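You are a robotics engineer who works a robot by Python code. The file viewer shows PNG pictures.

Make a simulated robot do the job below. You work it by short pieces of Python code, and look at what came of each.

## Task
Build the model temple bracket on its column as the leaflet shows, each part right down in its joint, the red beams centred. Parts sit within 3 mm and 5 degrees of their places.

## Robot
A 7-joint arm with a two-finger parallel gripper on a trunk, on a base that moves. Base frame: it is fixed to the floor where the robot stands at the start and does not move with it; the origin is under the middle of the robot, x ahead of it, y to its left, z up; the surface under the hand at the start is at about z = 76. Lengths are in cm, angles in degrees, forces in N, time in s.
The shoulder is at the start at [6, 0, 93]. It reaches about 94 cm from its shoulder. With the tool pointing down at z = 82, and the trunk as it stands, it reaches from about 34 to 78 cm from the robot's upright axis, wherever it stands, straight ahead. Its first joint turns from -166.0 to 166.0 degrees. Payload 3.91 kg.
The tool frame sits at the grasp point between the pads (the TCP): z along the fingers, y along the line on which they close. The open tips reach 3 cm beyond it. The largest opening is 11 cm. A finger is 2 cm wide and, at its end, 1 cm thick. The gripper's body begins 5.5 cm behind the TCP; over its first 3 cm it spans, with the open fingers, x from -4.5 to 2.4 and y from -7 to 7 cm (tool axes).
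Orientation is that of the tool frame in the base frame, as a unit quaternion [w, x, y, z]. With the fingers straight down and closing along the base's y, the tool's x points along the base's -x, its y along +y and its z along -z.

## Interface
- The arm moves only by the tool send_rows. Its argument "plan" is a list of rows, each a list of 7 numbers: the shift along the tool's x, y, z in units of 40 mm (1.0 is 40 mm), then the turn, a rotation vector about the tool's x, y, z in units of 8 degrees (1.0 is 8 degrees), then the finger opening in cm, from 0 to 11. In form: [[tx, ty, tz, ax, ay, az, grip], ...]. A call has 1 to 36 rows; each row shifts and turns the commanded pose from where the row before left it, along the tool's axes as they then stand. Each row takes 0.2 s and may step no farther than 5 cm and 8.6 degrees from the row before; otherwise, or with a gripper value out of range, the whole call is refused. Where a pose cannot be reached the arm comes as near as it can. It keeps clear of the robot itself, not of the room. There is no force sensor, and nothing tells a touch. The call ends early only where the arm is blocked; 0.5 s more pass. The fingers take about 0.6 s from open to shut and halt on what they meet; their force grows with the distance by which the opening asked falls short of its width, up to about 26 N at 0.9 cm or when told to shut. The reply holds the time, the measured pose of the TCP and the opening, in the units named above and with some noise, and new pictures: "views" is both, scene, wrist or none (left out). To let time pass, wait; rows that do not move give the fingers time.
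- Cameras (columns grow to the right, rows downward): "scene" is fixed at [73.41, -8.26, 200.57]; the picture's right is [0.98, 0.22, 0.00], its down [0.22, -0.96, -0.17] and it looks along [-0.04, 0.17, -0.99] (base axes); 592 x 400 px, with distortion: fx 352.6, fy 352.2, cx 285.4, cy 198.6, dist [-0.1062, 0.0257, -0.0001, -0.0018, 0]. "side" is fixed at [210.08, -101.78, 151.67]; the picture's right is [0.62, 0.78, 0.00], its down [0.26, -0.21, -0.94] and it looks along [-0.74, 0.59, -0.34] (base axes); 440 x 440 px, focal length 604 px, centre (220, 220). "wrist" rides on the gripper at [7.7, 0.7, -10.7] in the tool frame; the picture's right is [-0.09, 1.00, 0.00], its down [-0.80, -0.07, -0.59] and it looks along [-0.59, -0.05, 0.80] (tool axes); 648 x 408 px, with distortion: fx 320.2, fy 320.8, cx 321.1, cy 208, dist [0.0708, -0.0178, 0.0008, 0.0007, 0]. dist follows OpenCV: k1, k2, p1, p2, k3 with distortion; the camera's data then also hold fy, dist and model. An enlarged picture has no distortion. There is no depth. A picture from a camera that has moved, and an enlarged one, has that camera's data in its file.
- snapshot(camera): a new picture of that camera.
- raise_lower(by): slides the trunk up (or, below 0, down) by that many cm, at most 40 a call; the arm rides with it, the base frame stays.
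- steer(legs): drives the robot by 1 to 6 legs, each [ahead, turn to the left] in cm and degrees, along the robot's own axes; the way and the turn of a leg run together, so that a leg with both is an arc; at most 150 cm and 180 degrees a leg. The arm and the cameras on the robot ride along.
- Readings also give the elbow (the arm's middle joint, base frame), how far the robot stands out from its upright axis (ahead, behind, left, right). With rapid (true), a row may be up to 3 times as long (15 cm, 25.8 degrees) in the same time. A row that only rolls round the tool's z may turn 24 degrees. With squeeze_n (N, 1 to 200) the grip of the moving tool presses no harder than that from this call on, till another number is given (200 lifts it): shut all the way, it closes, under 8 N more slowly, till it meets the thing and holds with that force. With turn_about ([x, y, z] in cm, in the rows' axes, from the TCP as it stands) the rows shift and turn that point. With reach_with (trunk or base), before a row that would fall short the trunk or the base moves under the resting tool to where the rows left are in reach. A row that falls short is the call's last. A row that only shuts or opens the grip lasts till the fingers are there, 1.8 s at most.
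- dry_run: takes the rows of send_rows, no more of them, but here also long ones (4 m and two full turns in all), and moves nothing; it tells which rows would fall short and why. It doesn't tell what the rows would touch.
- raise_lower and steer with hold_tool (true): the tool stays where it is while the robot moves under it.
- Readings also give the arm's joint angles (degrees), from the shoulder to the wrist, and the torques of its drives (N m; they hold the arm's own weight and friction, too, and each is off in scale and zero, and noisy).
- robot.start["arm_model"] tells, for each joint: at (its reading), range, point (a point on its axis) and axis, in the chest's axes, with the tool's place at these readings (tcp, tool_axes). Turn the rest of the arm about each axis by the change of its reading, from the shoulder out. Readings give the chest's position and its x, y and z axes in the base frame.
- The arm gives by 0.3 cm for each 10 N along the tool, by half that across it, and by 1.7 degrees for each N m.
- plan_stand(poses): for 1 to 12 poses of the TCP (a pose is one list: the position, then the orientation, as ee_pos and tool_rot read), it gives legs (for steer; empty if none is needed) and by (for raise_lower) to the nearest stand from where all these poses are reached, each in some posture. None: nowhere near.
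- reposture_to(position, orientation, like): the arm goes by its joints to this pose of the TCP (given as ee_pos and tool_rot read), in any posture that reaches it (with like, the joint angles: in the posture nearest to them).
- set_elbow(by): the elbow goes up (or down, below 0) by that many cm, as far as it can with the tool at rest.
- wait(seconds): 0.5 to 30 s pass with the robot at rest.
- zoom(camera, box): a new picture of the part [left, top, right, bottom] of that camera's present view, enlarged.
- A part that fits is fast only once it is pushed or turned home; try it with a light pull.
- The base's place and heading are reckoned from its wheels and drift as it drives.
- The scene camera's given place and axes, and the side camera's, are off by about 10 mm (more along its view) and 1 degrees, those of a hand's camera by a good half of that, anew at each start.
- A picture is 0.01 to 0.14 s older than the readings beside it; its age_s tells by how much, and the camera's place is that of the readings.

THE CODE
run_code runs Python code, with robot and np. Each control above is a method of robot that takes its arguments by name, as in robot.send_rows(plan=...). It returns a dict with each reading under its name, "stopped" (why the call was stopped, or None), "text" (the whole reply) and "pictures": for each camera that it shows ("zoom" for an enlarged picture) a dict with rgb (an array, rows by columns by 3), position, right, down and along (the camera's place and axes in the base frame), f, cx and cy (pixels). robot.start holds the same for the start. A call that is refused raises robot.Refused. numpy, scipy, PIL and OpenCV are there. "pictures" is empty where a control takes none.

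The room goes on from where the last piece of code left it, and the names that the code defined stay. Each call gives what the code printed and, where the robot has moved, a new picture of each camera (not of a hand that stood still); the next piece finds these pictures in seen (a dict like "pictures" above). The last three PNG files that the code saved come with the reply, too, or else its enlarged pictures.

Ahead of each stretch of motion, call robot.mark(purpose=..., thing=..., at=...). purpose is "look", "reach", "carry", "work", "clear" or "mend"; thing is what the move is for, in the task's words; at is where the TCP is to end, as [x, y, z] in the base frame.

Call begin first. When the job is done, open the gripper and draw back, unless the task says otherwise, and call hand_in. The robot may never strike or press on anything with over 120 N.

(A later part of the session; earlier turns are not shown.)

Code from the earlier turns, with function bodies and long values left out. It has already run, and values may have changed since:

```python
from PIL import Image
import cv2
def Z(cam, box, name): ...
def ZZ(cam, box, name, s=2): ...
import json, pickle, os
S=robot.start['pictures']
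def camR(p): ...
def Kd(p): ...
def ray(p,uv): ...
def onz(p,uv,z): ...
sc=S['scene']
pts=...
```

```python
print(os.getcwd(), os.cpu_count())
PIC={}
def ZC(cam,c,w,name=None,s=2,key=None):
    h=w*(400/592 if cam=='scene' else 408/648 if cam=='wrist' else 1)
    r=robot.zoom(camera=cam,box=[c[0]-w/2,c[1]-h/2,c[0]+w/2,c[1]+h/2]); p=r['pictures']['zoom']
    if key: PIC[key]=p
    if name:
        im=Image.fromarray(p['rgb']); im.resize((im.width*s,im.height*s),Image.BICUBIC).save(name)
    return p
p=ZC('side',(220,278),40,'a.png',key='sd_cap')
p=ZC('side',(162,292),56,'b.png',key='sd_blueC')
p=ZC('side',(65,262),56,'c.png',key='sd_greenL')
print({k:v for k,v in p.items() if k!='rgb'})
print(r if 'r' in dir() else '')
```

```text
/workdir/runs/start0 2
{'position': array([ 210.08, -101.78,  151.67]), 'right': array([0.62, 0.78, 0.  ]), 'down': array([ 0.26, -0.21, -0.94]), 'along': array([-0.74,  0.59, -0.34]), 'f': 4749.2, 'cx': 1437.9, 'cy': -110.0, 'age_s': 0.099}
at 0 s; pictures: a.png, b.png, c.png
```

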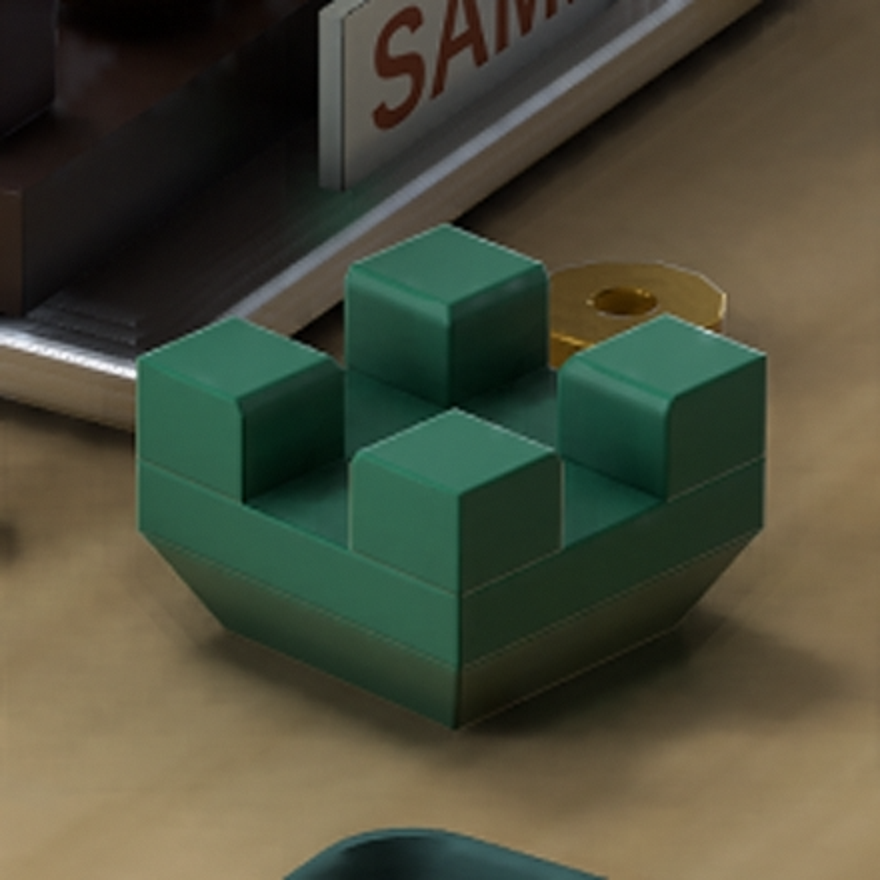

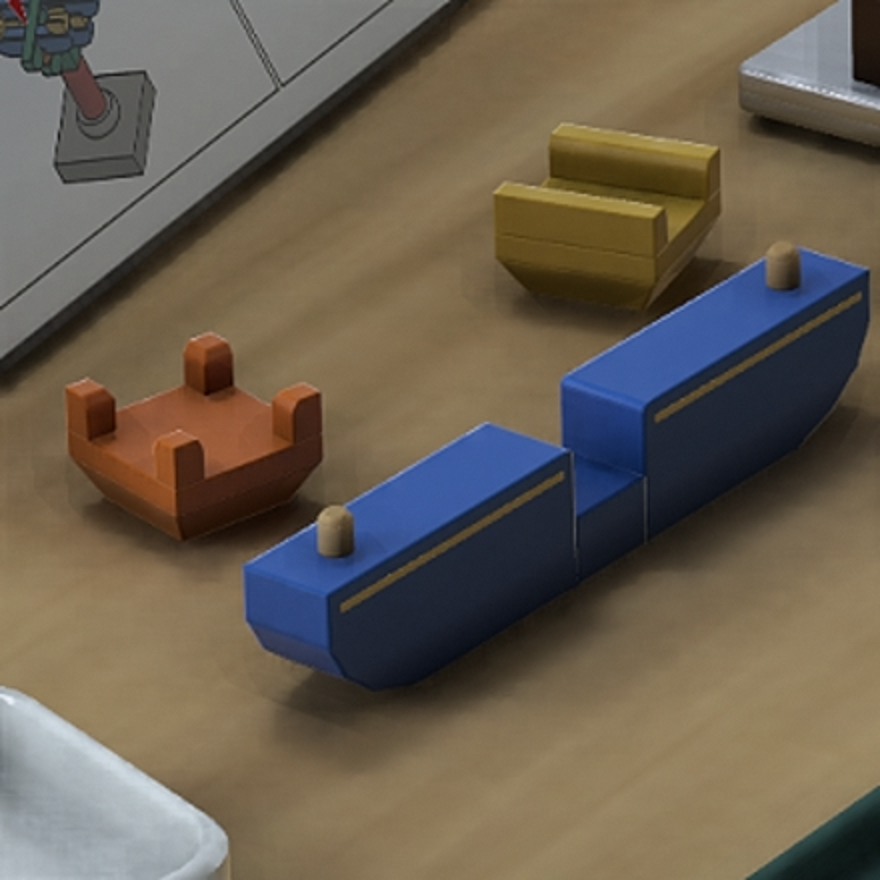

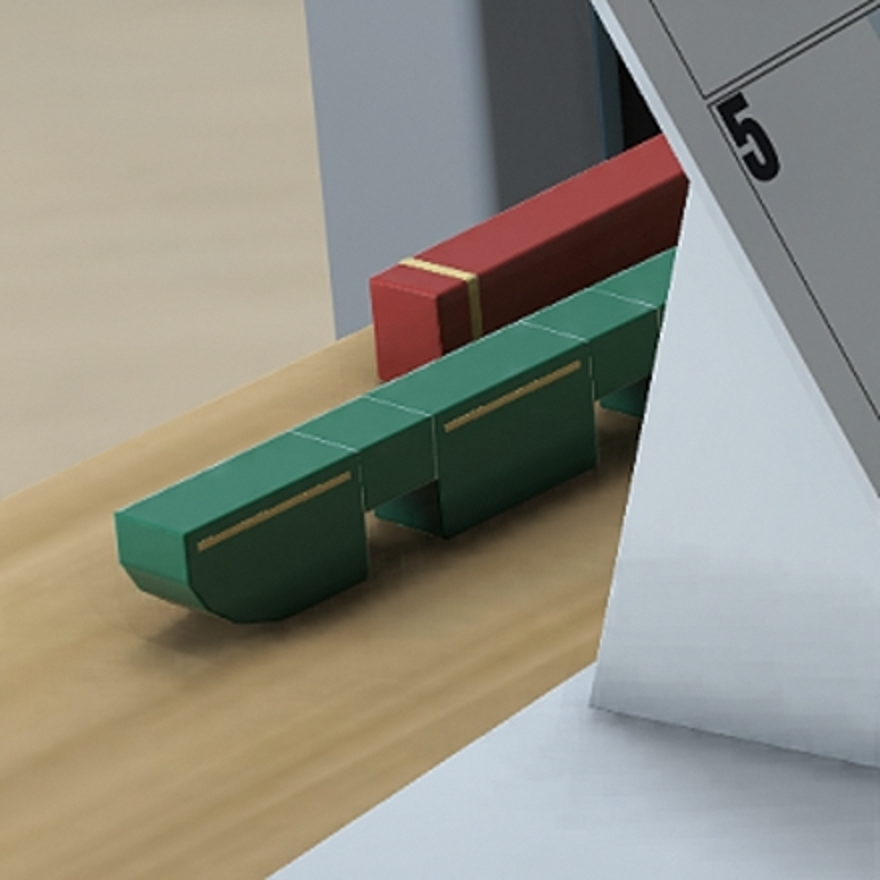

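```python
src=r'''
import numpy as np, cv2
from PIL import Image
from scipy.spatial.transform import Rotation as Rot
from scipy.spatial import ConvexHull
from scipy.optimize import least_squares
from scipy.ndimage import map_coordinates
def mkT(R=np.eye(3),t=(0,0,0)):
    T=np.eye(4); T[:3,:3]=R; T[:3,3]=t; return T
def Rz(d):
    a=np.radians(d); c,s=np.cos(a),np.sin(a); return np.array([[c,-s,0],[s,c,0],[0,0,1.]])
def RV(v): return cv2.Rodrigues(np.radians(np.array(v,float)))[0]
def P4(x,y,z,yaw=0): return mkT(Rz(yaw),(x,y,z))
def D6(v): return mkT(RV(v[3:6]),v[:3])
def inv(T): return mkT(T[:3,:3].T,-T[:3,:3].T@T[:3,3])
def ap(T,P): return np.asarray(P,float)@T[:3,:3].T+T[:3,3]
def yawof(T): return np.degrees(np.arctan2(T[1,0],T[0,0]))
def v6(T): return np.r_[T[:3,3],np.degrees(Rot.from_matrix(T[:3,:3]).as_rotvec())]
def poseT(r):
    q=r['tool_rot']; return mkT(Rot.from_quat([q[1],q[2],q[3],q[0]]).as_matrix(),r['ee_pos'])
def camT(p):
    M=np.array([p['right'],p['down'],p['along']],float); u,s,vt=np.linalg.svd(M)
    return mkT((u@vt).T,p['position'])
def proj(Tc,p,P):
    Q=(np.asarray(P,float)-Tc[:3,3])@Tc[:3,:3]
    return np.stack([p['f']*Q[...,0]/Q[...,2]+p['cx'],p['f']*Q[...,1]/Q[...,2]+p['cy']],-1)
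def rays(Tc,p,uv):
    uv=np.asarray(uv,float).reshape(-1,2)
    v=np.c_[(uv[:,0]-p['cx'])/p['f'],(uv[:,1]-p['cy'])/p['f'],np.ones(len(uv))]@Tc[:3,:3].T
    return v/np.linalg.norm(v,axis=1)[:,None]
def hitz(Tc,p,uv,z):
    v=rays(Tc,p,uv); o=Tc[:3,3]; return o+v*((z-o[2])/v[:,2])[:,None]
def tri(obs):
    A=np.zeros((3,3)); b=np.zeros(3)
    for Tc,p,uv in obs:
        d=rays(Tc,p,uv)[0]; M=np.eye(3)-np.outer(d,d); A+=M; b+=M@Tc[:3,3]
    X=np.linalg.solve(A,b)
    return X,[float(np.linalg.norm(np.cross(X-Tc[:3,3],rays(Tc,p,uv)[0]))) for Tc,p,uv in obs]
DIM=dict(W=1.6,H=2.8,nw=1.75,Ls=12.8,Ll=19.2,Lg=20.8,Lgs=12.8,ps=5.2,pl=8.4,pg=5.2,ph=0.75,pr=0.3,ch=0.15,eh=1.1,el=2.2,
 yS=3.0,yL=3.0,yB=2.0,y1=0.9,y2=1.3,y3=2.1,yc=1.75,oS=3.0,oc=1.9,o3=2.1,cS=5.6,cB=4.1,c1=1.4,c2=2.4,c3=3.8,cc=1.8,
 rL=22.4,rW=1.6,rH=2.2,rs=0.8,B=14.0,Bh=2.4,tS=1.7,t0=11.8,t1=13.4,cr=2.5)
def box(x0,x1,y0,y1,z0,z1): return np.array([[x,y,z] for x in(x0,x1) for y in(y0,y1) for z in(z0,z1)],float)
def loop(P): return [(P[i],P[(i+1)%len(P)]) for i in range(len(P))]
def sq(a,b,z): return [(a,b,z),(-a,b,z),(-a,-b,z),(a,-b,z)]
def boxE(x0,x1,y0,y1,z0,z1):
    A=[(x0,y0,z0),(x1,y0,z0),(x1,y1,z0),(x0,y1,z0)];B=[(x,y,z1) for x,y,_ in A]
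    return loop(A)+loop(B)+list(zip(A,B))
def pegE(c,d,eye):
    r=d['pr']; c=np.array(c,float); top=c+[0,0,d['ph']-r]
    v=eye-top; v=v/np.linalg.norm(v); s=np.cross([0,0,1],v); s/=np.linalg.norm(s)+1e-9; u=np.cross(v,s); f=np.cross(s,[0,0,1])
    E=[(c+s*r,top+s*r),(c-s*r,top-s*r)]
    an=np.linspace(0,np.pi,7); k=r*1.017
    A=[top+k*(np.cos(a)*s+np.sin(a)*u) for a in an]; E+=list(zip(A[:-1],A[1:]))
    A=[c+k*(np.cos(a)*s+np.sin(a)*f) for a in an]; E+=list(zip(A[:-1],A[1:]))
    return E
def model(t,d,eye=np.array([0,.1,100.])):
    C=[];E=[]
    if t in('bs','bl','gs','gl'):
        L={'bs':d['Ls'],'bl':d['Ll'],'gs':d['Lgs'],'gl':d['Lg']}[t]/2; w=d['W']/2; H=d['H']; n=d['nw']/2; c=d['ch']; h=H/2
        eh=H-d['eh']; el=d['el']
        def endp(s): return [(s*L,H),(s*L,eh),(s*(L-.25*el),.4*eh),(s*(L-.62*el),.08*eh),(s*(L-el),0)]
        pr=lambda Q:np.array([(x,y,z) for x,z in Q for y in(-w,w)],float)
        N=[-d['pg'],0,d['pg']] if t=='gl' else [0]
        up=t[0]=='b'
        for s in(-1,1):
            x=s*(N[-1]+n); e=endp(s); C.append(pr(e+([(x,0),(x,H-c),(x+s*c,H)] if up else [(x+s*c,0),(x,c),(x,H)])))
            E+=[((e[0][0],-w,H),(e[0][0],w,H))]
            for y in(-w,w): E+=[((s*L,y,H),(s*L,y,eh))]
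        for a,b in zip(N[:-1],N[1:]): C.append(box(a+n,b-n,-w,w,0,H))
        for a in N: C.append(box(a-n,a+n,-w,w,0,h) if up else box(a-n,a+n,-w,w,h,H))
        for y in(-w,w):
            if up:
                E+=[((-L,y,H),(-n-c,y,H)),((n+c,y,H),(L,y,H)),((-L+el,y,0),(L-el,y,0)),((-n,y,h),(n,y,h))]
                E+=[((s*n,y,h),(s*n,y,H-c)) for s in(-1,1)]
            else:
                E+=[((-L,y,H),(L,y,H))]
                xs=[-L+el]+[v for a in N for v in(a-n,a+n)]+[L-el]
                E+=[((xs[i],y,0),(xs[i+1],y,0)) for i in range(0,len(xs),2)]
                for a in N: E+=[((a-n,y,h),(a+n,y,h))]+[((a+s*n,y,c),(a+s*n,y,h)) for s in(-1,1)]
        if up:
            for s in(-1,1): E+=[((s*n,-w,h),(s*n,w,h)),((s*(n+c/2),-w,H-c/2+.02),(s*(n+c/2),w,H-c/2+.02))]
        if t!='gl':
            p={'bs':d['ps'],'bl':d['pl'],'gs':d['pg']}[t]
            for s in(-1,1): E+=pegE((s*p,0,H),d,eye)
    elif t in('y','o','cap'):
        if t=='cap': a=b=d['cS']/2;B=d['cB']/2;h1,h2,h3=d['c1'],d['c2'],d['c3'];n=d['cc']/2
        elif t=='o': a=b=d['oS']/2;B=d['yB']/2;h1,h2,h3=d['y1'],d['y2'],d['o3'];n=d['oc']/2
        else: a=d['yL']/2;b=d['yS']/2;B=d['yB']/2;h1,h2,h3=d['y1'],d['y2'],d['y3'];n=d['yc']/2
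        c=d['ch']
        C.append(np.array(sq(B,B,0)+sq(a,b,h1)+sq(a,b,h2)))
        E+=loop(sq(B,B,0))+loop(sq(a,b,h1))+list(zip(sq(B,B,0),sq(a,b,h1)))+list(zip(sq(a,b,h1),sq(a,b,h3)))
        if t=='y':
            for s in(-1,1):
                C.append(np.array([(x,s*y,z) for x in(-a,a) for y,z in[(n,h2),(n,h3-c),(n+c,h3),(b,h3),(b,h2)]]))
                E+=[((-a,s*b,h3),(a,s*b,h3)),((-a,s*n,h2),(a,s*n,h2)),((s*a,-n,h2),(s*a,n,h2)),((-a,s*(n+c/2),h3-c/2+.02),(a,s*(n+c/2),h3-c/2+.02))]
                for x in(-a,a): E+=[((x,s*(n+c),h3),(x,s*b,h3)),((x,s*n,h2),(x,s*n,h3-c))]
        else:
            for s in(-1,1):
                E+=[((s*a,-n,h2),(s*a,n,h2)),((-n,s*a,h2),(n,s*a,h2))]
                for q in(-1,1):
                    m=np.array([s,q,1.])
                    C.append(np.r_[box(n,a,n,a,h2,h3-c),box(n+c,a,n+c,a,h3-c,h3)]*m)
                    k=n+c/2;z=h3-c/2+.02
                    for e in[((a,a,h3),(n+c,a,h3)),((a,a,h3),(a,n+c,h3)),((n,a,h2),(n,a,h3-c)),((a,n,h2),(a,n,h3-c)),((n,n,h2),(n,n,h3-c)),((n,n,h2),(n,a,h2)),((n,n,h2),(a,n,h2)),((k,k,z),(k,a,z)),((k,k,z),(a,k,z))]:
                        E.append((np.array(e[0])*m,np.array(e[1])*m))
    elif t=='r':
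        b=(-d['rL']/2,d['rL']/2,-d['rW']/2,d['rW']/2,0,d['rH']); C.append(box(*b)); E+=boxE(*b)
    elif t=='col':
        B=d['B']/2; b=(-B,B,-B,B,0,d['Bh']); C.append(box(*b)); E+=boxE(*b)
        s=d['tS']/2; c=d['ch']; 
        C.append(np.array(sq(s,s,d['t0'])+sq(s,s,d['t1']-c)+sq(s-c,s-c,d['t1'])))
        E+=loop(sq(s,s,d['t0']))+loop(sq(s-c/2,s-c/2,d['t1']-c/2+.02))+list(zip(sq(s,s,d['t0']),sq(s,s,d['t1']-c)))
        an=np.linspace(0,2*np.pi,16,endpoint=False); r=d['cr']
        C.append(np.array([(rr*np.cos(a),rr*np.sin(a),z) for a in an for rr,z in((r,d['Bh']),(r,d['t0']-1),(r-.3,d['t0']))]))
        C.append(np.array([(4.1*np.cos(a),4.1*np.sin(a),z) for a in an for z in(d['Bh'],d['Bh']+1.2)]))
        v=np.array([eye[0],eye[1],0]); dd=np.linalg.norm(v); v/=dd; q=np.cross([0,0,1],v); k=min(r/dd,.99)
        for sg in(-1,1):
            e=r*(k*v+sg*np.sqrt(1-k*k)*q); E.append((e+[0,0,d['Bh']+2],e+[0,0,d['t0']-3.5]))
    return C,np.array(E,float)
def hulls(C):
    out=[]
    for V in C:
        h=ConvexHull(V).equations; out.append(np.unique(np.round(h,5),axis=0))
    return out
def occl(Hs,eye,P,eps=0.02):
    D=P-eye; m=np.zeros(len(P),bool)
    for h in Hs:
        num=-(h[:,:3]@eye+h[:,3]+eps); den=D@h[:,:3].T
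        with np.errstate(divide='ignore',invalid='ignore'): t=num/den
        t0=np.where(den<0,t,-1e9).max(1); t1=np.where(den>0,t,1e9).min(1)
        m|=(np.maximum(t0,0)<np.minimum(t1,1))
    return m
'''
open('tk.py','w').write(src); exec(src)
def show(p,name,s=2):
    im=Image.fromarray(p['rgb']); im.resize((im.width*s,im.height*s),Image.BICUBIC).save(name)
W0=ZC('wrist',(324,204),648,'a.png',key='w0')
print({k:v for k,v in W0.items() if k!='rgb'})
r=robot.snapshot(camera='wrist'); print(r['text']); print(r.keys())
for i in range(4):
    r=robot.zoom(camera='wrist',box=[0,0,648,408]); print(r.keys(), np.array(r['pictures']['zoom']['position']).tolist(), np.array(r['pictures']['zoom']['right']).tolist(), r.get('ee_pos'))
```

```text
{'position': array([ 33.01,   8.7 , 112.  ]), 'right': array([ 0.09,  1.  , -0.  ]), 'down': array([ 0.8 , -0.07,  0.6 ]), 'along': array([ 0.59, -0.05, -0.8 ]), 'f': 330.8, 'cx': 321.8, 'cy': 209.4, 'age_s': 0.083}
taken
dict_keys(['stopped', 'text', 'taken', 'pictures'])
dict_keys(['stopped', 'text', '1.03 times; it has an f, cx and cy of its own', 'pictures']) [33.01, 8.7, 112.0] [0.0874, 0.9962, -0.0001] None
dict_keys(['stopped', 'text', '1.03 times; it has an f, cx and cy of its own', 'pictures']) [33.01, 8.7, 112.0] [0.0874, 0.9962, -0.0001] None
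dict_keys(['stopped', 'text', '1.03 times; it has an f, cx and cy of its own', 'pictures']) [33.01, 8.7, 112.0] [0.0874, 0.9962, -0.0001] None
dict_keys(['stopped', 'text', '1.03 times; it has an f, cx and cy of its own', 'pictures']) [33.01, 8.7, 112.0] [0.0874, 0.9962, -0.0001] None
at 0 s; pictures: a.png
```

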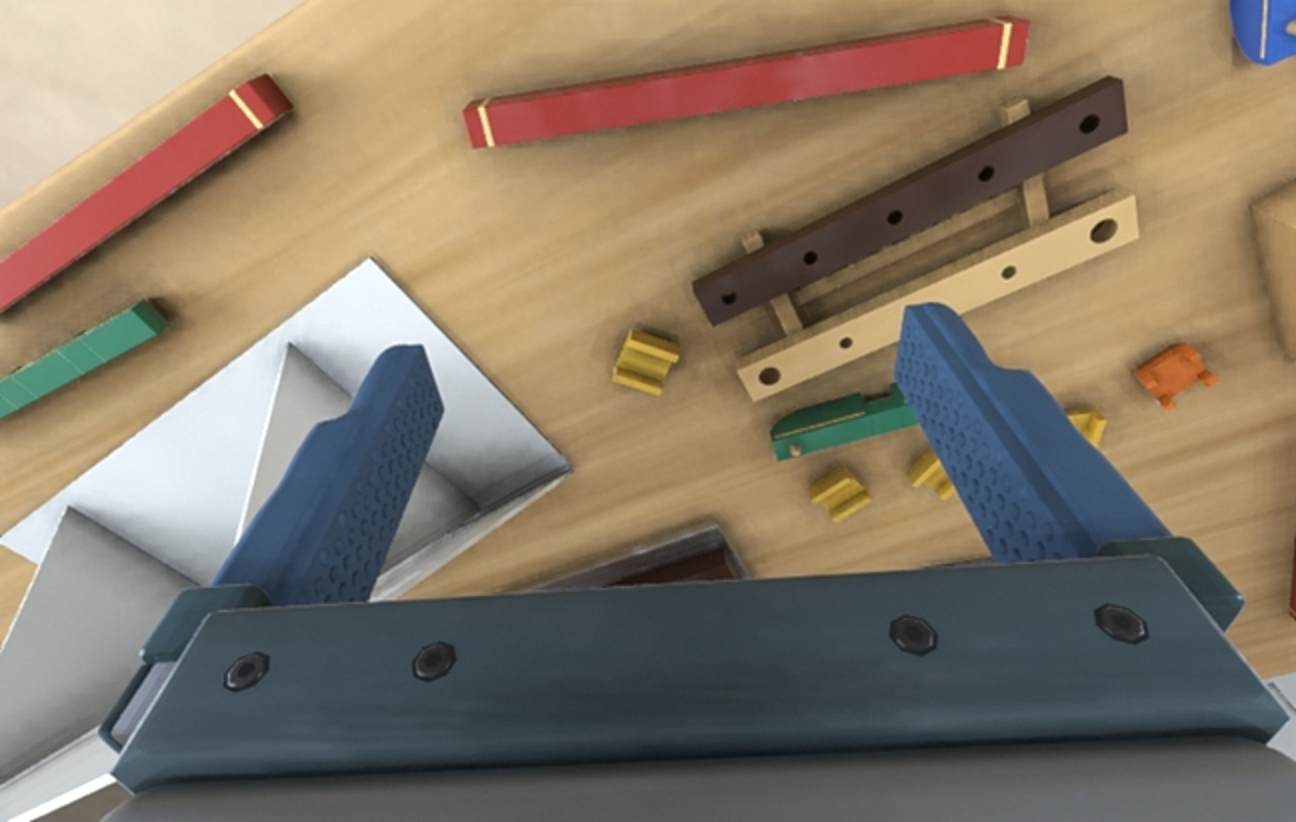

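```python
def zb(cam,box): return robot.zoom(camera=cam,box=box)['pictures']['zoom']
zA,zB,zC,zD,zE,zF=[zb('scene',b) for b in([170,80,300,170],[170,140,300,230],[285,80,415,185],[280,185,420,295],[280,255,400,350],[160,235,280,365])]
TZ=76.0
def H(p,uv,h): return hitz(camT(p),p,np.array(uv,float)/2,TZ+h)
PARTS={}
def add2(n,t,p,a,b,h,c=None):
    q=H(p,[a,b],h); d=q[1]-q[0]; m=q.mean(0) if c is None else H(p,[c],h)[0]
    PARTS[n]=dict(t=t,T=P4(m[0],m[1],TZ,np.degrees(np.arctan2(d[1],d[0])))); print(n,m,np.linalg.norm(d).round(2),round(yawof(PARTS[n]['T']),1))
add2('y1','y',zA,(147,310),(163,378),2.1,(184,335))
add2('y2','y',zA,(385,260),(445,297),2.1,(396,304))
add2('bA','bs',zA,(219,435),(499,397),3.4)
add2('o1','o',zA,(920,427),(972,398),2.1,(961,438))
add2('y3','y',zA,(997,533),(1069,541),2.1,(1028,572))
add2('r1','r',zB,(421,118),(288,727),2.2)
add2('gS','gs',zB,(880,161),(884,447),3.4)
add2('y4','y',zB,(1047,182),(1099,233),2.1,(1046,232))
add2('y5','y',zB,(1060,350),(1096,412),2.1,(1044,398))
add2('y6','y',zB,(672,580),(621,637),2.1,(675,632))
add2('r2','r',zC,(156,182),(658,99),2.2)
add2('col','col',zC,(365,417),(666,437),2.4,(507,571))
add2('bB','bs',zD,(503,168),(544,412),3.4)
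add2('bL','bl',zD,(823,112),(1005,490),3.4)
add2('cap','cap',zD,(467,586),(587,597),3.8,(524,651))
add2('y8','y',zD,(922,617),(986,591),2.1,(968,634))
add2('y7','y',zE,(250,294),(319,269),2.1,(297,318))
add2('bC','bs',zE,(446,373),(474,678),3.4)
add2('o2','o',zE,(278,540),(353,551),2.1,(310,586))
add2('r3','r',zF,(403,69),(455,526),2.2)
add2('gL','gl',zF,(520,306),(553,722),2.8)
sA=zb('side',[270,190,370,290]); sB=PIC['sd_cap']; sC=PIC['sd_blueC']; sD=PIC['sd_greenL']; sE=zb('side',[160,175,280,275]); sF=zb('side',[55,160,190,295])
zG=zb('scene',[195,225,315,395])
COR=[[(zC,(654,727)),(sA,(352,501))],[(zC,(666,437)),(sA,(582,392))],[(zC,(343,706)),(sA,(25,398))],[(zC,(536,504)),(sA,(318,143))],
[(zD,(581,716)),(sB,(462,493))],[(zD,(461,706)),(sB,(138,357))],[(zD,(587,597)),(sB,(766,353))],
[(zE,(474,678)),(sC,(335,508))],[(zE,(446,373)),(sC,(783,243))],[(zF,(538,723)),(sD,(115,514))],[(zF,(441,527)),(sD,(371,279))],
[(zA,(907,80)),(sE,(846,38))],[(zA,(731,153)),(sE,(700,27))],[(zA,(219,435)),(sE,(275,201))],[(zD,(823,112)),(sA,(420,621))],
[(zF,(527,32)),(sF,(564,16))],[(zG,(546,781)),(sF,(12,272))]]
for c in COR:
    X,e=tri([(camT(p),p,np.array(uv)/2) for p,uv in c]); print(X,np.round(e,2))
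```

```text
y1 [26.57 34.34 78.1 ] 3.18 -62.1
y2 [35.04 37.69 78.1 ] 3.12 -19.9
bA [35.21 32.04 79.4 ] 11.83 20.9
o1 [59.97 37.14 78.1 ] 2.56 43.2
y3 [64.05 31.98 78.1 ] 3.06 6.1
r1 [40.87 10.36 78.2 ] 25.54 -87.3
gS [60.69 19.41 79.4 ] 11.85 -76.0
y4 [66.42 24.08 78.1 ] 3.03 -32.7
y5 [67.87 17.29 78.1 ] 2.96 -47.8
y6 [55.56  4.71 78.1 ] 3.05 -118.1
r2 [75.26 53.54 78.2 ] 25.77 22.7
col [84.49 32.49 78.4 ] 14.85 8.7
bB [89.91  7.24 79.4 ] 12.0 -69.3
bL [108.47  10.95  79.4 ] 20.0 -54.2
cap [93.2  -9.65 79.8 ] 5.71 7.6
y8 [114.14  -4.19  78.1 ] 3.38 34.0
y7 [ 82.46 -18.31  78.1 ] 3.1 32.0
bC [ 90.65 -24.78  79.4 ] 12.07 -72.9
o2 [ 85.26 -28.73  78.1 ] 3.15 4.7
r3 [ 43.85 -23.69  78.2 ] 25.98 -68.0
gL [ 53.08 -33.79  78.8 ] 22.6 -70.4
[92.89 26.04 81.64] [0.71 0.71]
[90.85 40.27 81.62] [0.76 0.76]
[78.46 23.91 81.67] [0.83 0.83]
[84.54 32.2  91.25] [0.87 0.87]
[ 96.21 -11.4   82.79] [0.63 0.63]
[ 90.74 -12.15  82.85] [0.64 0.64]
[95.48 -6.05 82.82] [0.65 0.65]
[ 92.29 -29.48  82.34] [0.62 0.62]
[ 88.84 -18.23  82.41] [0.62 0.62]
[ 56.71 -43.36  82.03] [0.38 0.38]
[ 48.88 -34.84  81.82] [0.34 0.34]
[57.21 44.67 95.33] [0.79 0.79]
[51.49 40.26 95.48] [0.73 0.73]
[31.66 28.9  84.05] [0.52 0.52]
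[102.46  19.02  82.24] [0.76 0.76]
[ 52.11  -7.56 105.67] [0.56 0.56]
[ 71.01 -43.85 105.02] [0.38 0.38]
at 0 s; pictures: 038_zoom.png, 039_zoom.png, 040_zoom.png
```

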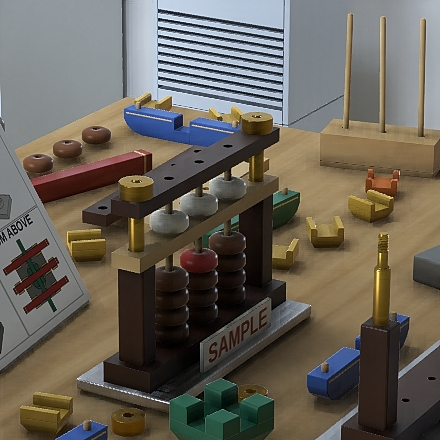

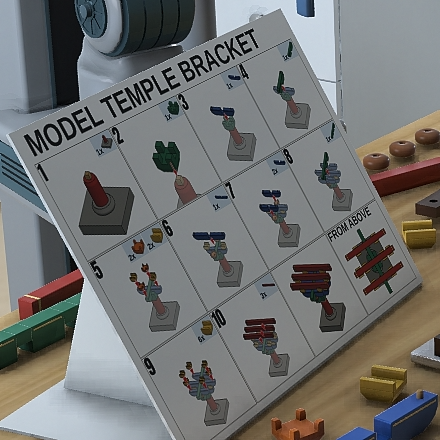

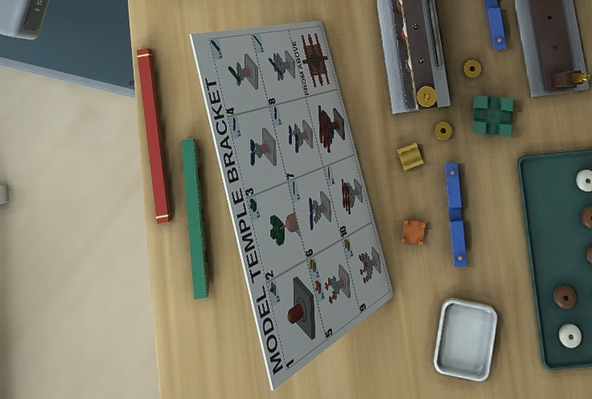

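```python
fS=ZC('side',(163,143),60,'a.png',key='sd_f0')
fC=ZC('scene',(190,186),99,'b.png',key='sc_f0')
fW=ZC('wrist',(335,190),330,'c.png',key='w_f0')
```

```text
at 0 s; pictures: a.png, b.png, c.png
```

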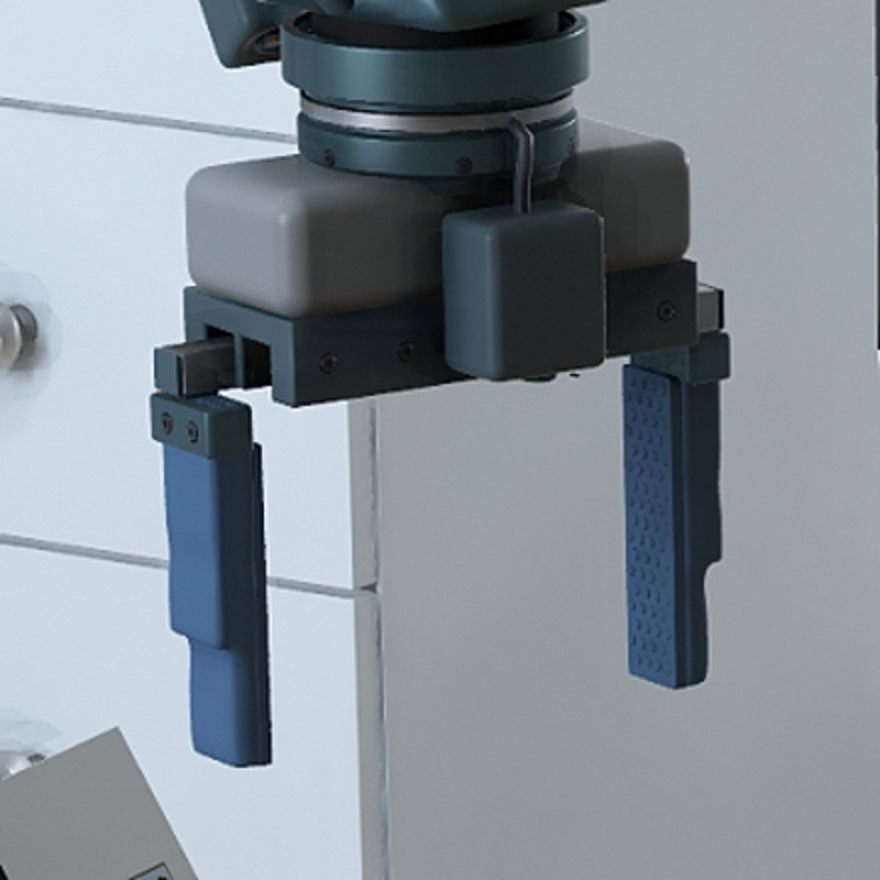

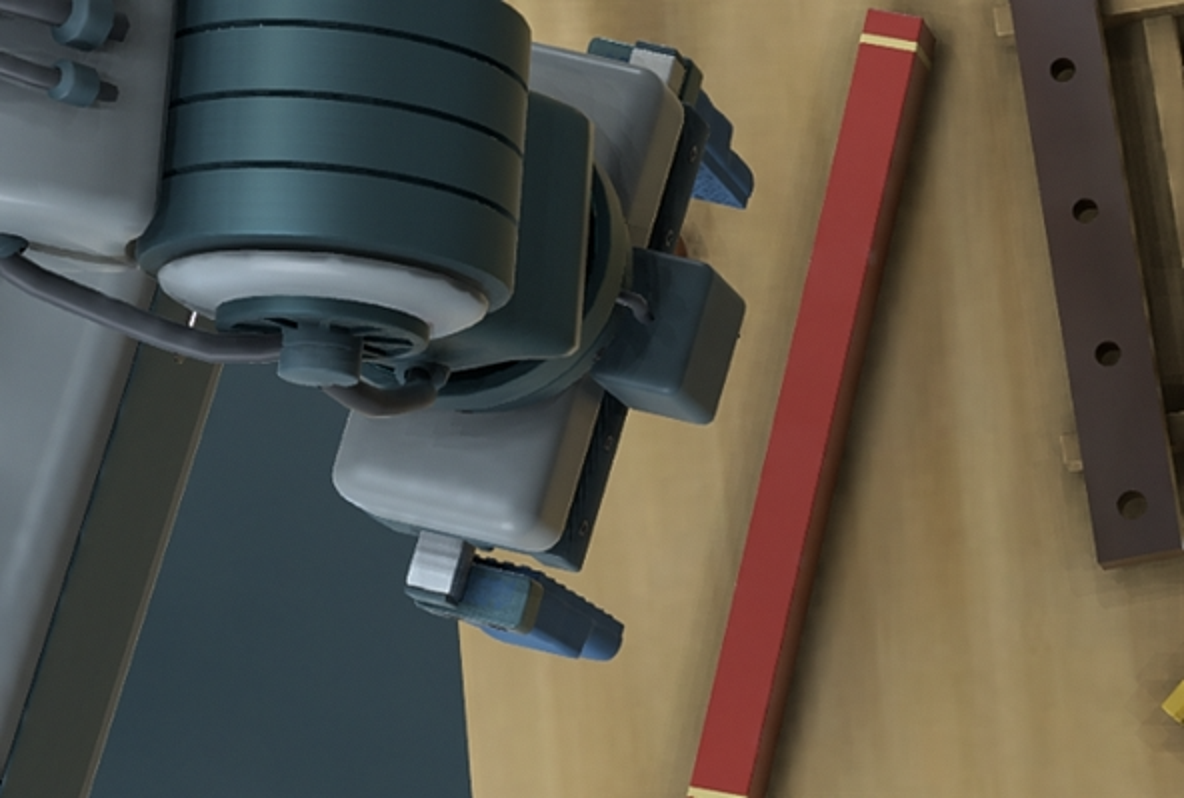

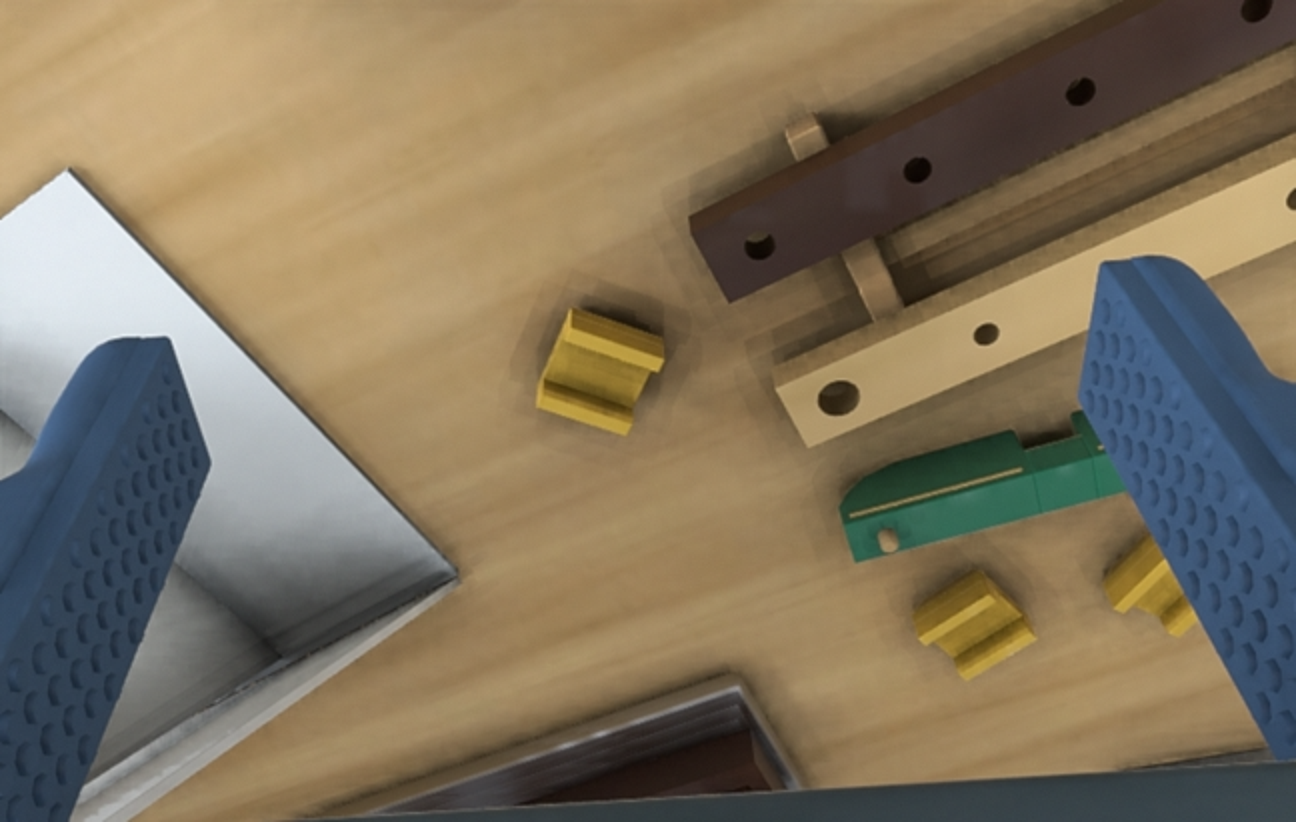

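```python
T0=poseT(robot.start); MOUNT=inv(T0)@camT(W0); print(MOUNT.round(4).tolist())
for p in (zA,zB,zC,zD,zE,zF,zG,fC): p['cam']='scene'
for p in (sA,sB,sC,sD,sE,sF,fS): p['cam']='side'
for p in (W0,fW): p['cam']='wrist'
COR2=COR+[[(zB,a),(W0,b)] for a,b in zip([(598,486),(580,373),(563,266),(546,160),(528,51),(744,460),(725,347),(689,134),(670,25)],[(729,297),(811,258),(895,217),(986,173),(1089,123),(770,376),(846,343),(1009,272),(1103,231)])]
COR2+=[[(zB,(884,447)),(fW,(888,543))],[(zB,(1062,621)),(fW,(738,683))]]
COR2[17].append((sE,(205,415)))
FT=[((1,1),[(fW,(1101,263)),(fS,(630,675))]),((-1,1),[(fW,(1079,402)),(fS,(676,689)),(fC,(746,208))]),((1,-1),[(fW,(168,337))]),((-1,-1),[(fW,(211,464)),(fS,(271,764)),(fC,(623,623))])]
def CT(p,cal): return camT(p)@D6(cal[p['cam']])
X0=np.array([tri([(camT(p),p,np.array(uv)/2) for p,uv in c])[0] for c in COR2])
def res(x):
    cal=dict(scene=x[:6],side=x[6:12],wrist=x[12:18]); tz,a,hp=x[18:21]; X=x[21:].reshape(-1,3)
    r=[x[:12]/np.tile([.7,.7,1.2,.6,.6,.6],2),x[12:18]/np.array([.4,.4,.6,.4,.4,.4]),[(tz-76)/.5,(a-.9)/.1,(hp-3.5)/.1]]
    for c,P in zip(COR2,X):
        for p,uv in c: r.append((proj(CT(p,cal),p,P)-np.array(uv)/2)/1.0)
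    for (sx,sy),c in FT:
        P=ap(T0,[sx*a,sy*5.5,3.])
        for p,uv in c: r.append((proj(CT(p,cal),p,P)-np.array(uv)/2)/2)
    r.append((X[[7,8,13,14,26],2]-tz-hp)/.06); r.append([(X[9,2]-tz-hp+.7)/.1]); r.append((X[[4,5,6],2]-tz-hp-.3)/.15)
    r.append((X[[1,2],2]-X[0,2])/.05); r.append((X[18:22,2]-X[17,2])/.05)
    return np.concatenate([np.ravel(v) for v in r])
s=least_squares(res,np.r_[np.zeros(18),76,.9,3.5,X0.ravel()],loss='soft_l1')
x=s.x; print(x[:18].reshape(3,6),x[18:21]); print(x[21:].reshape(-1,3)); print(np.round(s.fun[21:],1))
sd=np.sqrt(np.diag(np.linalg.inv(s.jac.T@s.jac))); print(sd[:21])
CAL=dict(scene=x[:6].copy(),side=x[6:12].copy(),wrist=x[12:18].copy()); TZ=x[18]
```

```text
[[-0.0874, -0.7994, -0.5945, 7.7213], [0.9962, -0.069, -0.0537, 0.6613], [0.0019, -0.5969, 0.8023, -10.6633], [0.0, 0.0, 0.0, 1.0]]
[[-0.14 -0.59  0.73  0.77 -0.56 -0.43]
 [ 0.02  0.25  1.36 -0.61 -0.18 -0.33]
 [-0.39 -0.73 -0.04 -0.59 -0.04  0.13]] [75.8   0.95  3.49]
[[ 90.84  28.45  78.34]
 [ 88.65  42.99  78.34]
 [ 76.29  26.18  78.32]
 [ 82.4   34.59  88.14]
 [ 94.58  -9.79  79.73]
 [ 89.08 -10.58  79.73]
 [ 93.81  -4.34  79.74]
 [ 90.83 -28.2   79.29]
 [ 87.23 -16.79  79.28]
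 [ 54.83 -42.64  78.57]
 [ 46.67 -34.02  78.18]
 [ 54.15  47.57  91.72]
 [ 48.27  43.08  91.75]
 [ 27.52  31.68  79.32]
 [100.69  21.24  79.26]
 [ 49.78  -6.38 102.36]
 [ 69.69 -43.23 102.18]
 [ 49.37  11.55  78.42]
 [ 47.48  15.91  78.42]
 [ 45.65  20.08  78.42]
 [ 43.82  24.25  78.42]
 [ 41.9   28.58  78.42]
 [ 54.83  13.93  78.44]
 [ 52.93  18.28  78.44]
 [ 49.27  26.64  78.42]
 [ 47.36  30.97  78.43]
 [ 60.23  15.56  79.27]
 [ 68.73  10.65  76.95]]
[-0.7  0.   0.3  0.7 -0.4  0.4  0.4 -0.2  2.  -0.4 -0.9 -0.6  0.8 -0.6 -0.9  0.2 -0.6  0.2  0.1  0.1 -0.  -0.2 -0.   0.1 -0.3 -0.   0.1  0.1  0.   0.1  0.
 -0.1  0.1  0.1 -0.  -0.1  0.1  0.1  0.  -0.1  0.1 -0.1 -0.  -0.  -0.2  0.1  0.3 -0.1 -0.2  0.2  0.4 -0.1 -0.3 -0.1  0.2  2.1  0.8 -0.1 -0.4 -0.5  0.8 -0.7
 -1.7 -0.1 -0.4  0.4  0.4  0.1  0.  -0.1 -0.4 -0.2  0.3 -0.   0.1 -0.3 -0.4 -0.1 -0.  -0.2 -0.2  0.  -0.1 -0.   0.   0.1 -0.   0.2  0.3  0.   0.1 -0.2 -0.4
 -0.   0.  -0.1 -0.2  0.   0.   0.1  0.1 -0.   0.1  0.5  0.5 -0.1 -0.6 -0.3 -0.1  0.8 -0.   0.1  0.1  0.  -0.   0.1 -0.3 -0.7 -0.2 -0.5 -0.4 -0.1 -0.4  0.6
  0.2 -0.   0.1 -0.2  1.3 -0.1  0.7  0.2 -0.1 -0.2  0.5 -0.6 -0.5 -0.2  0.9  0.9  1.  -0.1 -0.4  0.  -0.  -0.  -0. ]
[0.43 0.48 0.65 0.25 0.23 0.17 0.57 0.49 1.34 0.13 0.15 0.13 0.08 0.11 0.07 0.37 0.22 0.18 0.2  0.03 0.1 ]
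at 0 s; pictures: none, as the robot has not moved
```

```python
src2=r'''
def CT(p,cal=None,st=None):
    cal=cal or CAL; T=camT(p)@D6(cal[p['cam']])
    if p['cam']=='wrist':
        st=st or STAND; T=st[p.get('stand',0)]@T
    return T
def toolT(p): return camT(p)@inv(MOUNT)
def gripC(w):
    C=[]
    for s in(-1,1):
        C.append(box(-1.05,1.05,s*(w/2-.03),s*(w/2+1.08),-5.5,3.05)); C.append(box(-1.05,1.05,s*w/2,s*(w/2+1.6),-5.5,0.3))
    C.append(box(-2.5,2.5,-7,7,-12,-5.4)); C.append(box(-5,-2,-2,2,-11,-5.4))
    return C
def sample(p,name,parts,dim,Tc,step=6,others=()):
    pt=parts[name]; eye=Tc[:3,3]; C,E=model(pt['t'],dim,ap(inv(pt['T']),eye))
    Ew=ap(pt['T'],E); uv=proj(Tc,p,Ew); L=np.linalg.norm(uv[:,1]-uv[:,0],axis=1)
    n=np.clip((L/step).astype(int),1,40); idx=np.repeat(np.arange(len(E)),n); t=np.concatenate([(np.arange(k)+.5)/k for k in n])
    P=Ew[idx,0]*(1-t[:,None])+Ew[idx,1]*t[:,None]; q=proj(Tc,p,P); h,w=p['rgb'].shape[:2]
    ok=(q[:,0]>6)&(q[:,0]<w-6)&(q[:,1]>6)&(q[:,1]<h-6)&(L[idx]>1.5)&((P-eye)@Tc[:3,2]>2)
    if ok.any():
        ok&=~occl(hulls([ap(pt['T'],c) for c in C]),eye,P,0.03)
        for Hs in others: ok&=~occl(Hs,eye,P,-0.03)
    d=(uv[:,1]-uv[:,0])/np.maximum(L,1e-6)[:,None]
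    return idx[ok],t[ok],q[ok],d[idx[ok]],P[ok]
def search(p,q,d,rad,thr=4.):
    if 'F' not in p: p['F']=cv2.GaussianBlur(np.sqrt(p['rgb'].astype(np.float32)*255),(0,0),0.6)
    n=np.c_[-d[:,1],d[:,0]]; s=np.arange(-rad-1,rad+1.01,.5); a=np.array([-2,-1,0,1,2.])
    G=q[:,None,None]+s[None,:,None,None]*n[:,None,None]+a[None,None,:,None]*d[:,None,None]-.5
    v=np.stack([map_coordinates(p['F'][...,c],[G[...,1],G[...,0]],order=1,mode='nearest').mean(2) for c in range(3)],-1)
    g=np.linalg.norm(v[:,2:]-v[:,:-2],axis=2); s=s[1:-1]
    pk=np.zeros_like(g,bool); pk[:,1:-1]=(g[:,1:-1]>=g[:,:-2])&(g[:,1:-1]>g[:,2:])
    sc=np.where(pk,np.sqrt(g)*np.exp(-.5*(s/(rad*.7))**2),0); k=np.clip(sc.argmax(1),1,len(s)-2); i=np.arange(len(q))
    y0,y1,y2=g[i,k-1],g[i,k],g[i,k+1]; off=s[k]+.5*np.clip(.5*(y0-y2)/np.minimum(y0-2*y1+y2,-1e-6),-1,1)
    ok=(y1>thr)&(sc.max(1)>0)
    return q+off[:,None]*n,n,ok,np.clip(y1/15,0.3,1)
def occluders(p,name,parts,dim,Tc):
    out=[]; eye=Tc[:3,3]; c=parts[name]['T'][:3,3]; dv=(c-eye)/np.linalg.norm(c-eye)
    for k,o in parts.items():
        if k!=name and np.linalg.norm(np.cross(o['T'][:3,3]-eye,dv))<26: out.append(hulls([ap(o['T'],v) for v in model(o['t'],dim)[0]]))
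    if p.get('tool') is not None: out.append(hulls([ap(p['tool'],v) for v in gripC(p['grip'])]))
    return out
def match(p,name,parts,dim,Tc,radcm,step=6):
    idx,t,q,d,P=sample(p,name,parts,dim,Tc,step,occluders(p,name,parts,dim,Tc))
    if len(q)<4: return None
    sc=p['f']/((P-Tc[:3,3])@Tc[:3,2]).mean()
    m,n,ok,w=search(p,q,d,max(2.,round(radcm*sc)))
    if ok.sum()<4: return None
    return dict(p=p,name=name,idx=idx[ok],t=t[ok],m=m[ok],n=n[ok],w=w[ok],sc=sc,N=len(q))
def eres(o,T,typ,dim,Tc,E=None):
    if E is None: E=model(typ,dim,ap(inv(T),Tc[:3,3]))[1]
    P=E[o['idx'],0]*(1-o['t'][:,None])+E[o['idx'],1]*o['t'][:,None]
    return ((proj(Tc,o['p'],ap(T,P))-o['m'])*o['n']).sum(1)
def overlay(p,names,parts=None,dim=None,s=2,Tc=None,col=(255,255,255)):
    parts=parts or PARTS; dim=dim or DIM; Tc=CT(p) if Tc is None else Tc
    im=cv2.resize(p['rgb'],None,fx=s,fy=s,interpolation=cv2.INTER_CUBIC)
    for k in names:
        q=sample(p,k,parts,dim,Tc,3,occluders(p,k,parts,dim,Tc))[2]
        for u in q: cv2.circle(im,(int((u[0]*s-.5)*16),int((u[1]*s-.5)*16)),12,col,-1,cv2.LINE_AA,4)
    return im
def crop(im,c,w,h=None):
    h=h or w; return np.array(Image.fromarray(im).crop((int(c[0]-w/2),int(c[1]-h/2),int(c[0]-w/2)+w,int(c[1]-h/2)+h)))
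def mosaic(ims,name,nc=3):
    h=max(i.shape[0] for i in ims); w=max(i.shape[1] for i in ims); nr=-(-len(ims)//nc); M=np.zeros((nr*h,min(nc,len(ims))*w,3),np.uint8)
    for k,i in enumerate(ims): M[k//nc*h:k//nc*h+i.shape[0],k%nc*w:k%nc*w+i.shape[1]]=i
    Image.fromarray(M).save(name)
'''
open('tk2.py','w').write(src2); exec(src2)
STAND={0:np.eye(4)}
DIM.update(Ls=14.4,Lgs=14.4,ps=6.,pg=6.,pl=10.,Ll=22.4,Lg=22.4,rL=26.,B=14.8,Bh=2.5,t1=12.35,t0=10.9,rH=2.4,yL=3.1,yS=3.1,oS=3.1,cc=1.8)
# move the first guesses into the calibrated frame
Tn=camT(zA); Tcal=CT(zA)
for k,o in PARTS.items():
    h={'y':2.1,'o':2.1,'cap':3.8,'col':2.4,'r':2.2,'gl':2.8}.get(o['t'],3.4)
    uv=proj(Tn,zA,ap(o['T'],[[0,0,h],[1,0,h]])); q=hitz(Tcal,zA,uv,TZ+h); d=q[1]-q[0]
    o['T']=P4(q[0,0],q[0,1],TZ,np.degrees(np.arctan2(d[1],d[0])))
RAW={k:S[k] for k in S}
def rawpix(cam,Tc,P):
    K,d=Kd(RAW[cam]); Q=(np.asarray(P,float).reshape(-1,3)-Tc[:3,3])@Tc[:3,:3]
    return cv2.projectPoints(Q,np.zeros(3),np.zeros(3),K,d)[0].reshape(-1,2)
CUR=dict(stand=0,wp=W0,grip=11.0)
def look(cam,P,wcm=None,w=None):
    base=dict(CUR['wp'] if cam=='wrist' else RAW[cam]); base['cam']=cam; base['stand']=CUR['stand']; Tc=CT(base)
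    c=rawpix(cam,Tc,P)[0]; Wd,Hd={'scene':(592,400),'side':(440,440),'wrist':(648,408)}[cam]
    if w is None: w=max(wcm*RAW[cam]['f']/((np.array(P)-Tc[:3,3])@Tc[:3,2]),Wd/6.0)
    w=min(w,Wd); h=w*Hd/Wd; c=np.clip(c,[w/2,h/2],[Wd-w/2,Hd-h/2])
    p=robot.zoom(camera=cam,box=[float(c[0]-w/2),float(c[1]-h/2),float(c[0]+w/2),float(c[1]+h/2)])['pictures']['zoom']
    p['cam']=cam; p['stand']=CUR['stand']; p['grip']=CUR['grip']; p['tool']=STAND[CUR['stand']]@toolT(CUR['wp'])
    return p
VIEWS=[]
for k,o in PARTS.items():
    c=ap(o['T'],[0,0,5 if k=='col' else 1.2]); big=o['t'] in('r','gl','bl')
    VIEWS.append((look('scene',c,44 if big and k!='r2' else 10),k))
    if k in('cap','bC','bB','bL','o2','y7','y8','col','r2','y3','y4','o1','y6','gL','bA'): VIEWS.append((look('side',c,{'col':24,'r2':28,'bL':20}.get(k,10)),k))
    if k in('y6','y5','gS','o1','r1','r3','gL'): VIEWS.append((look('wrist',c,30 if big else 20 if k=='gS' else 8),k))
for f in os.listdir('.'):
    if f.endswith('zoom.png'): pass
def sheet(views,name,nc=5,w=300,s=2):
    ims=[]
    for p,k in views:
        c=proj(CT(p),p,ap(PARTS[k]['T'],[0,0,1.2]))*s; ims.append(crop(overlay(p,[k],s=s),c,w))
    mosaic(ims,name,nc)
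sheet([v for v in VIEWS if PARTS[v[1]]['t'] in('y','o','cap')],'a.png',6,260)
sheet([v for v in VIEWS if PARTS[v[1]]['t'] not in('y','o','cap')],'b.png',5,400,1)
```

```text
at 0 s; pictures: a.png, b.png
```

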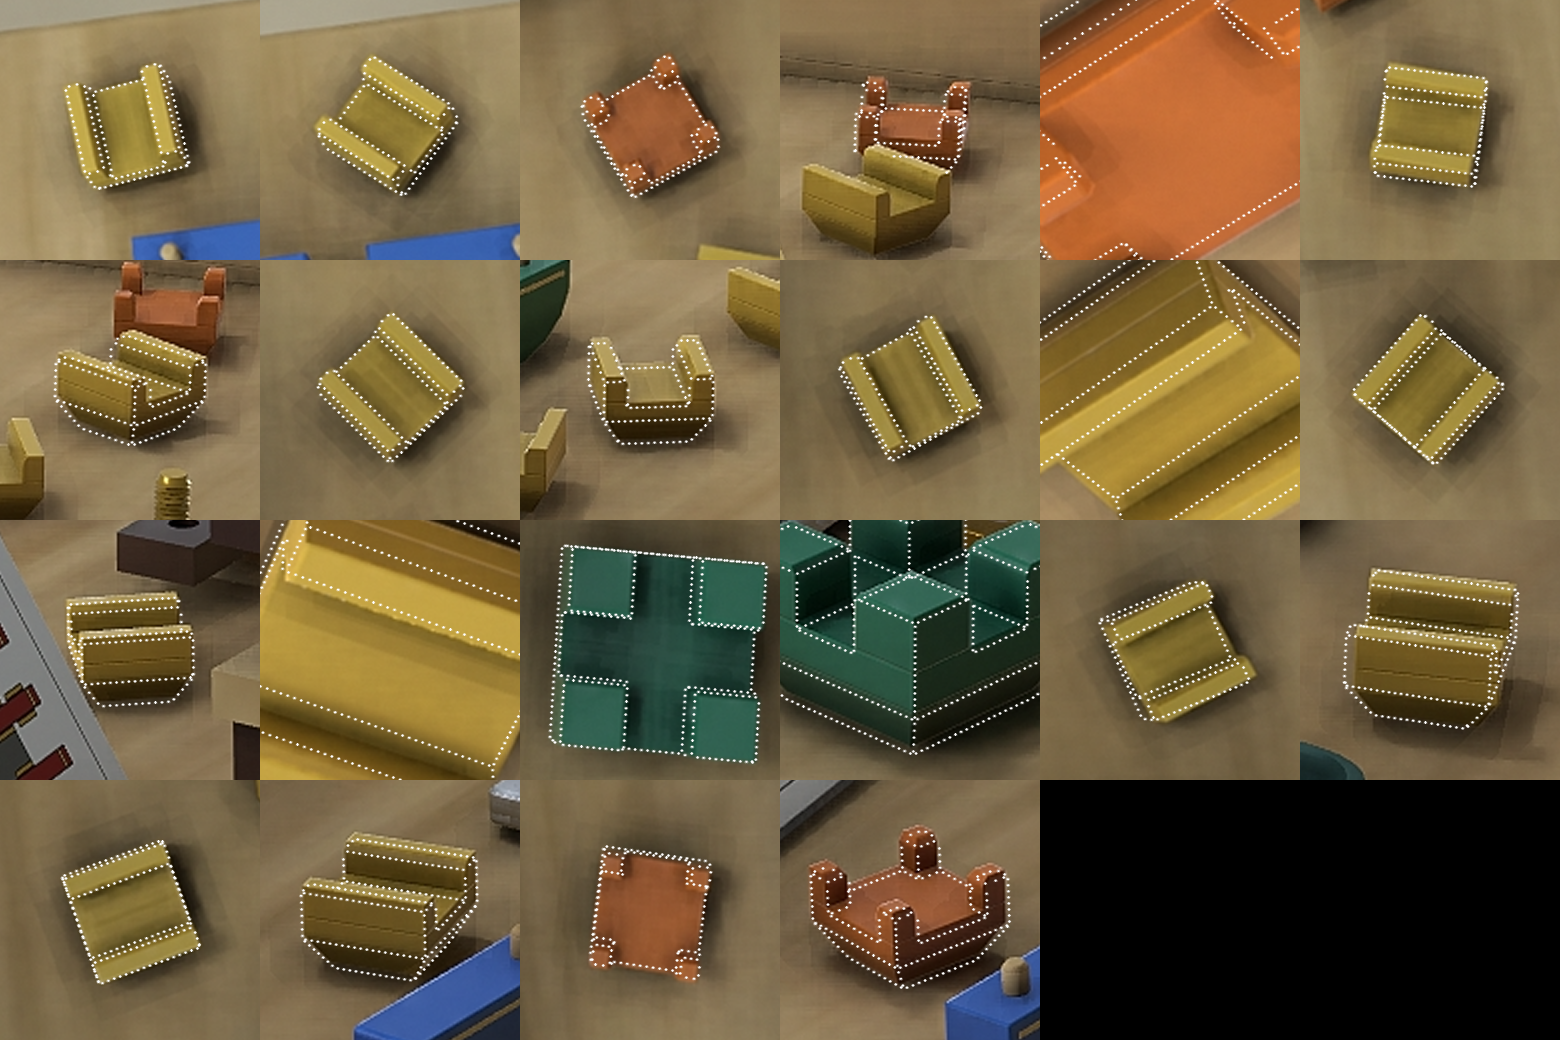

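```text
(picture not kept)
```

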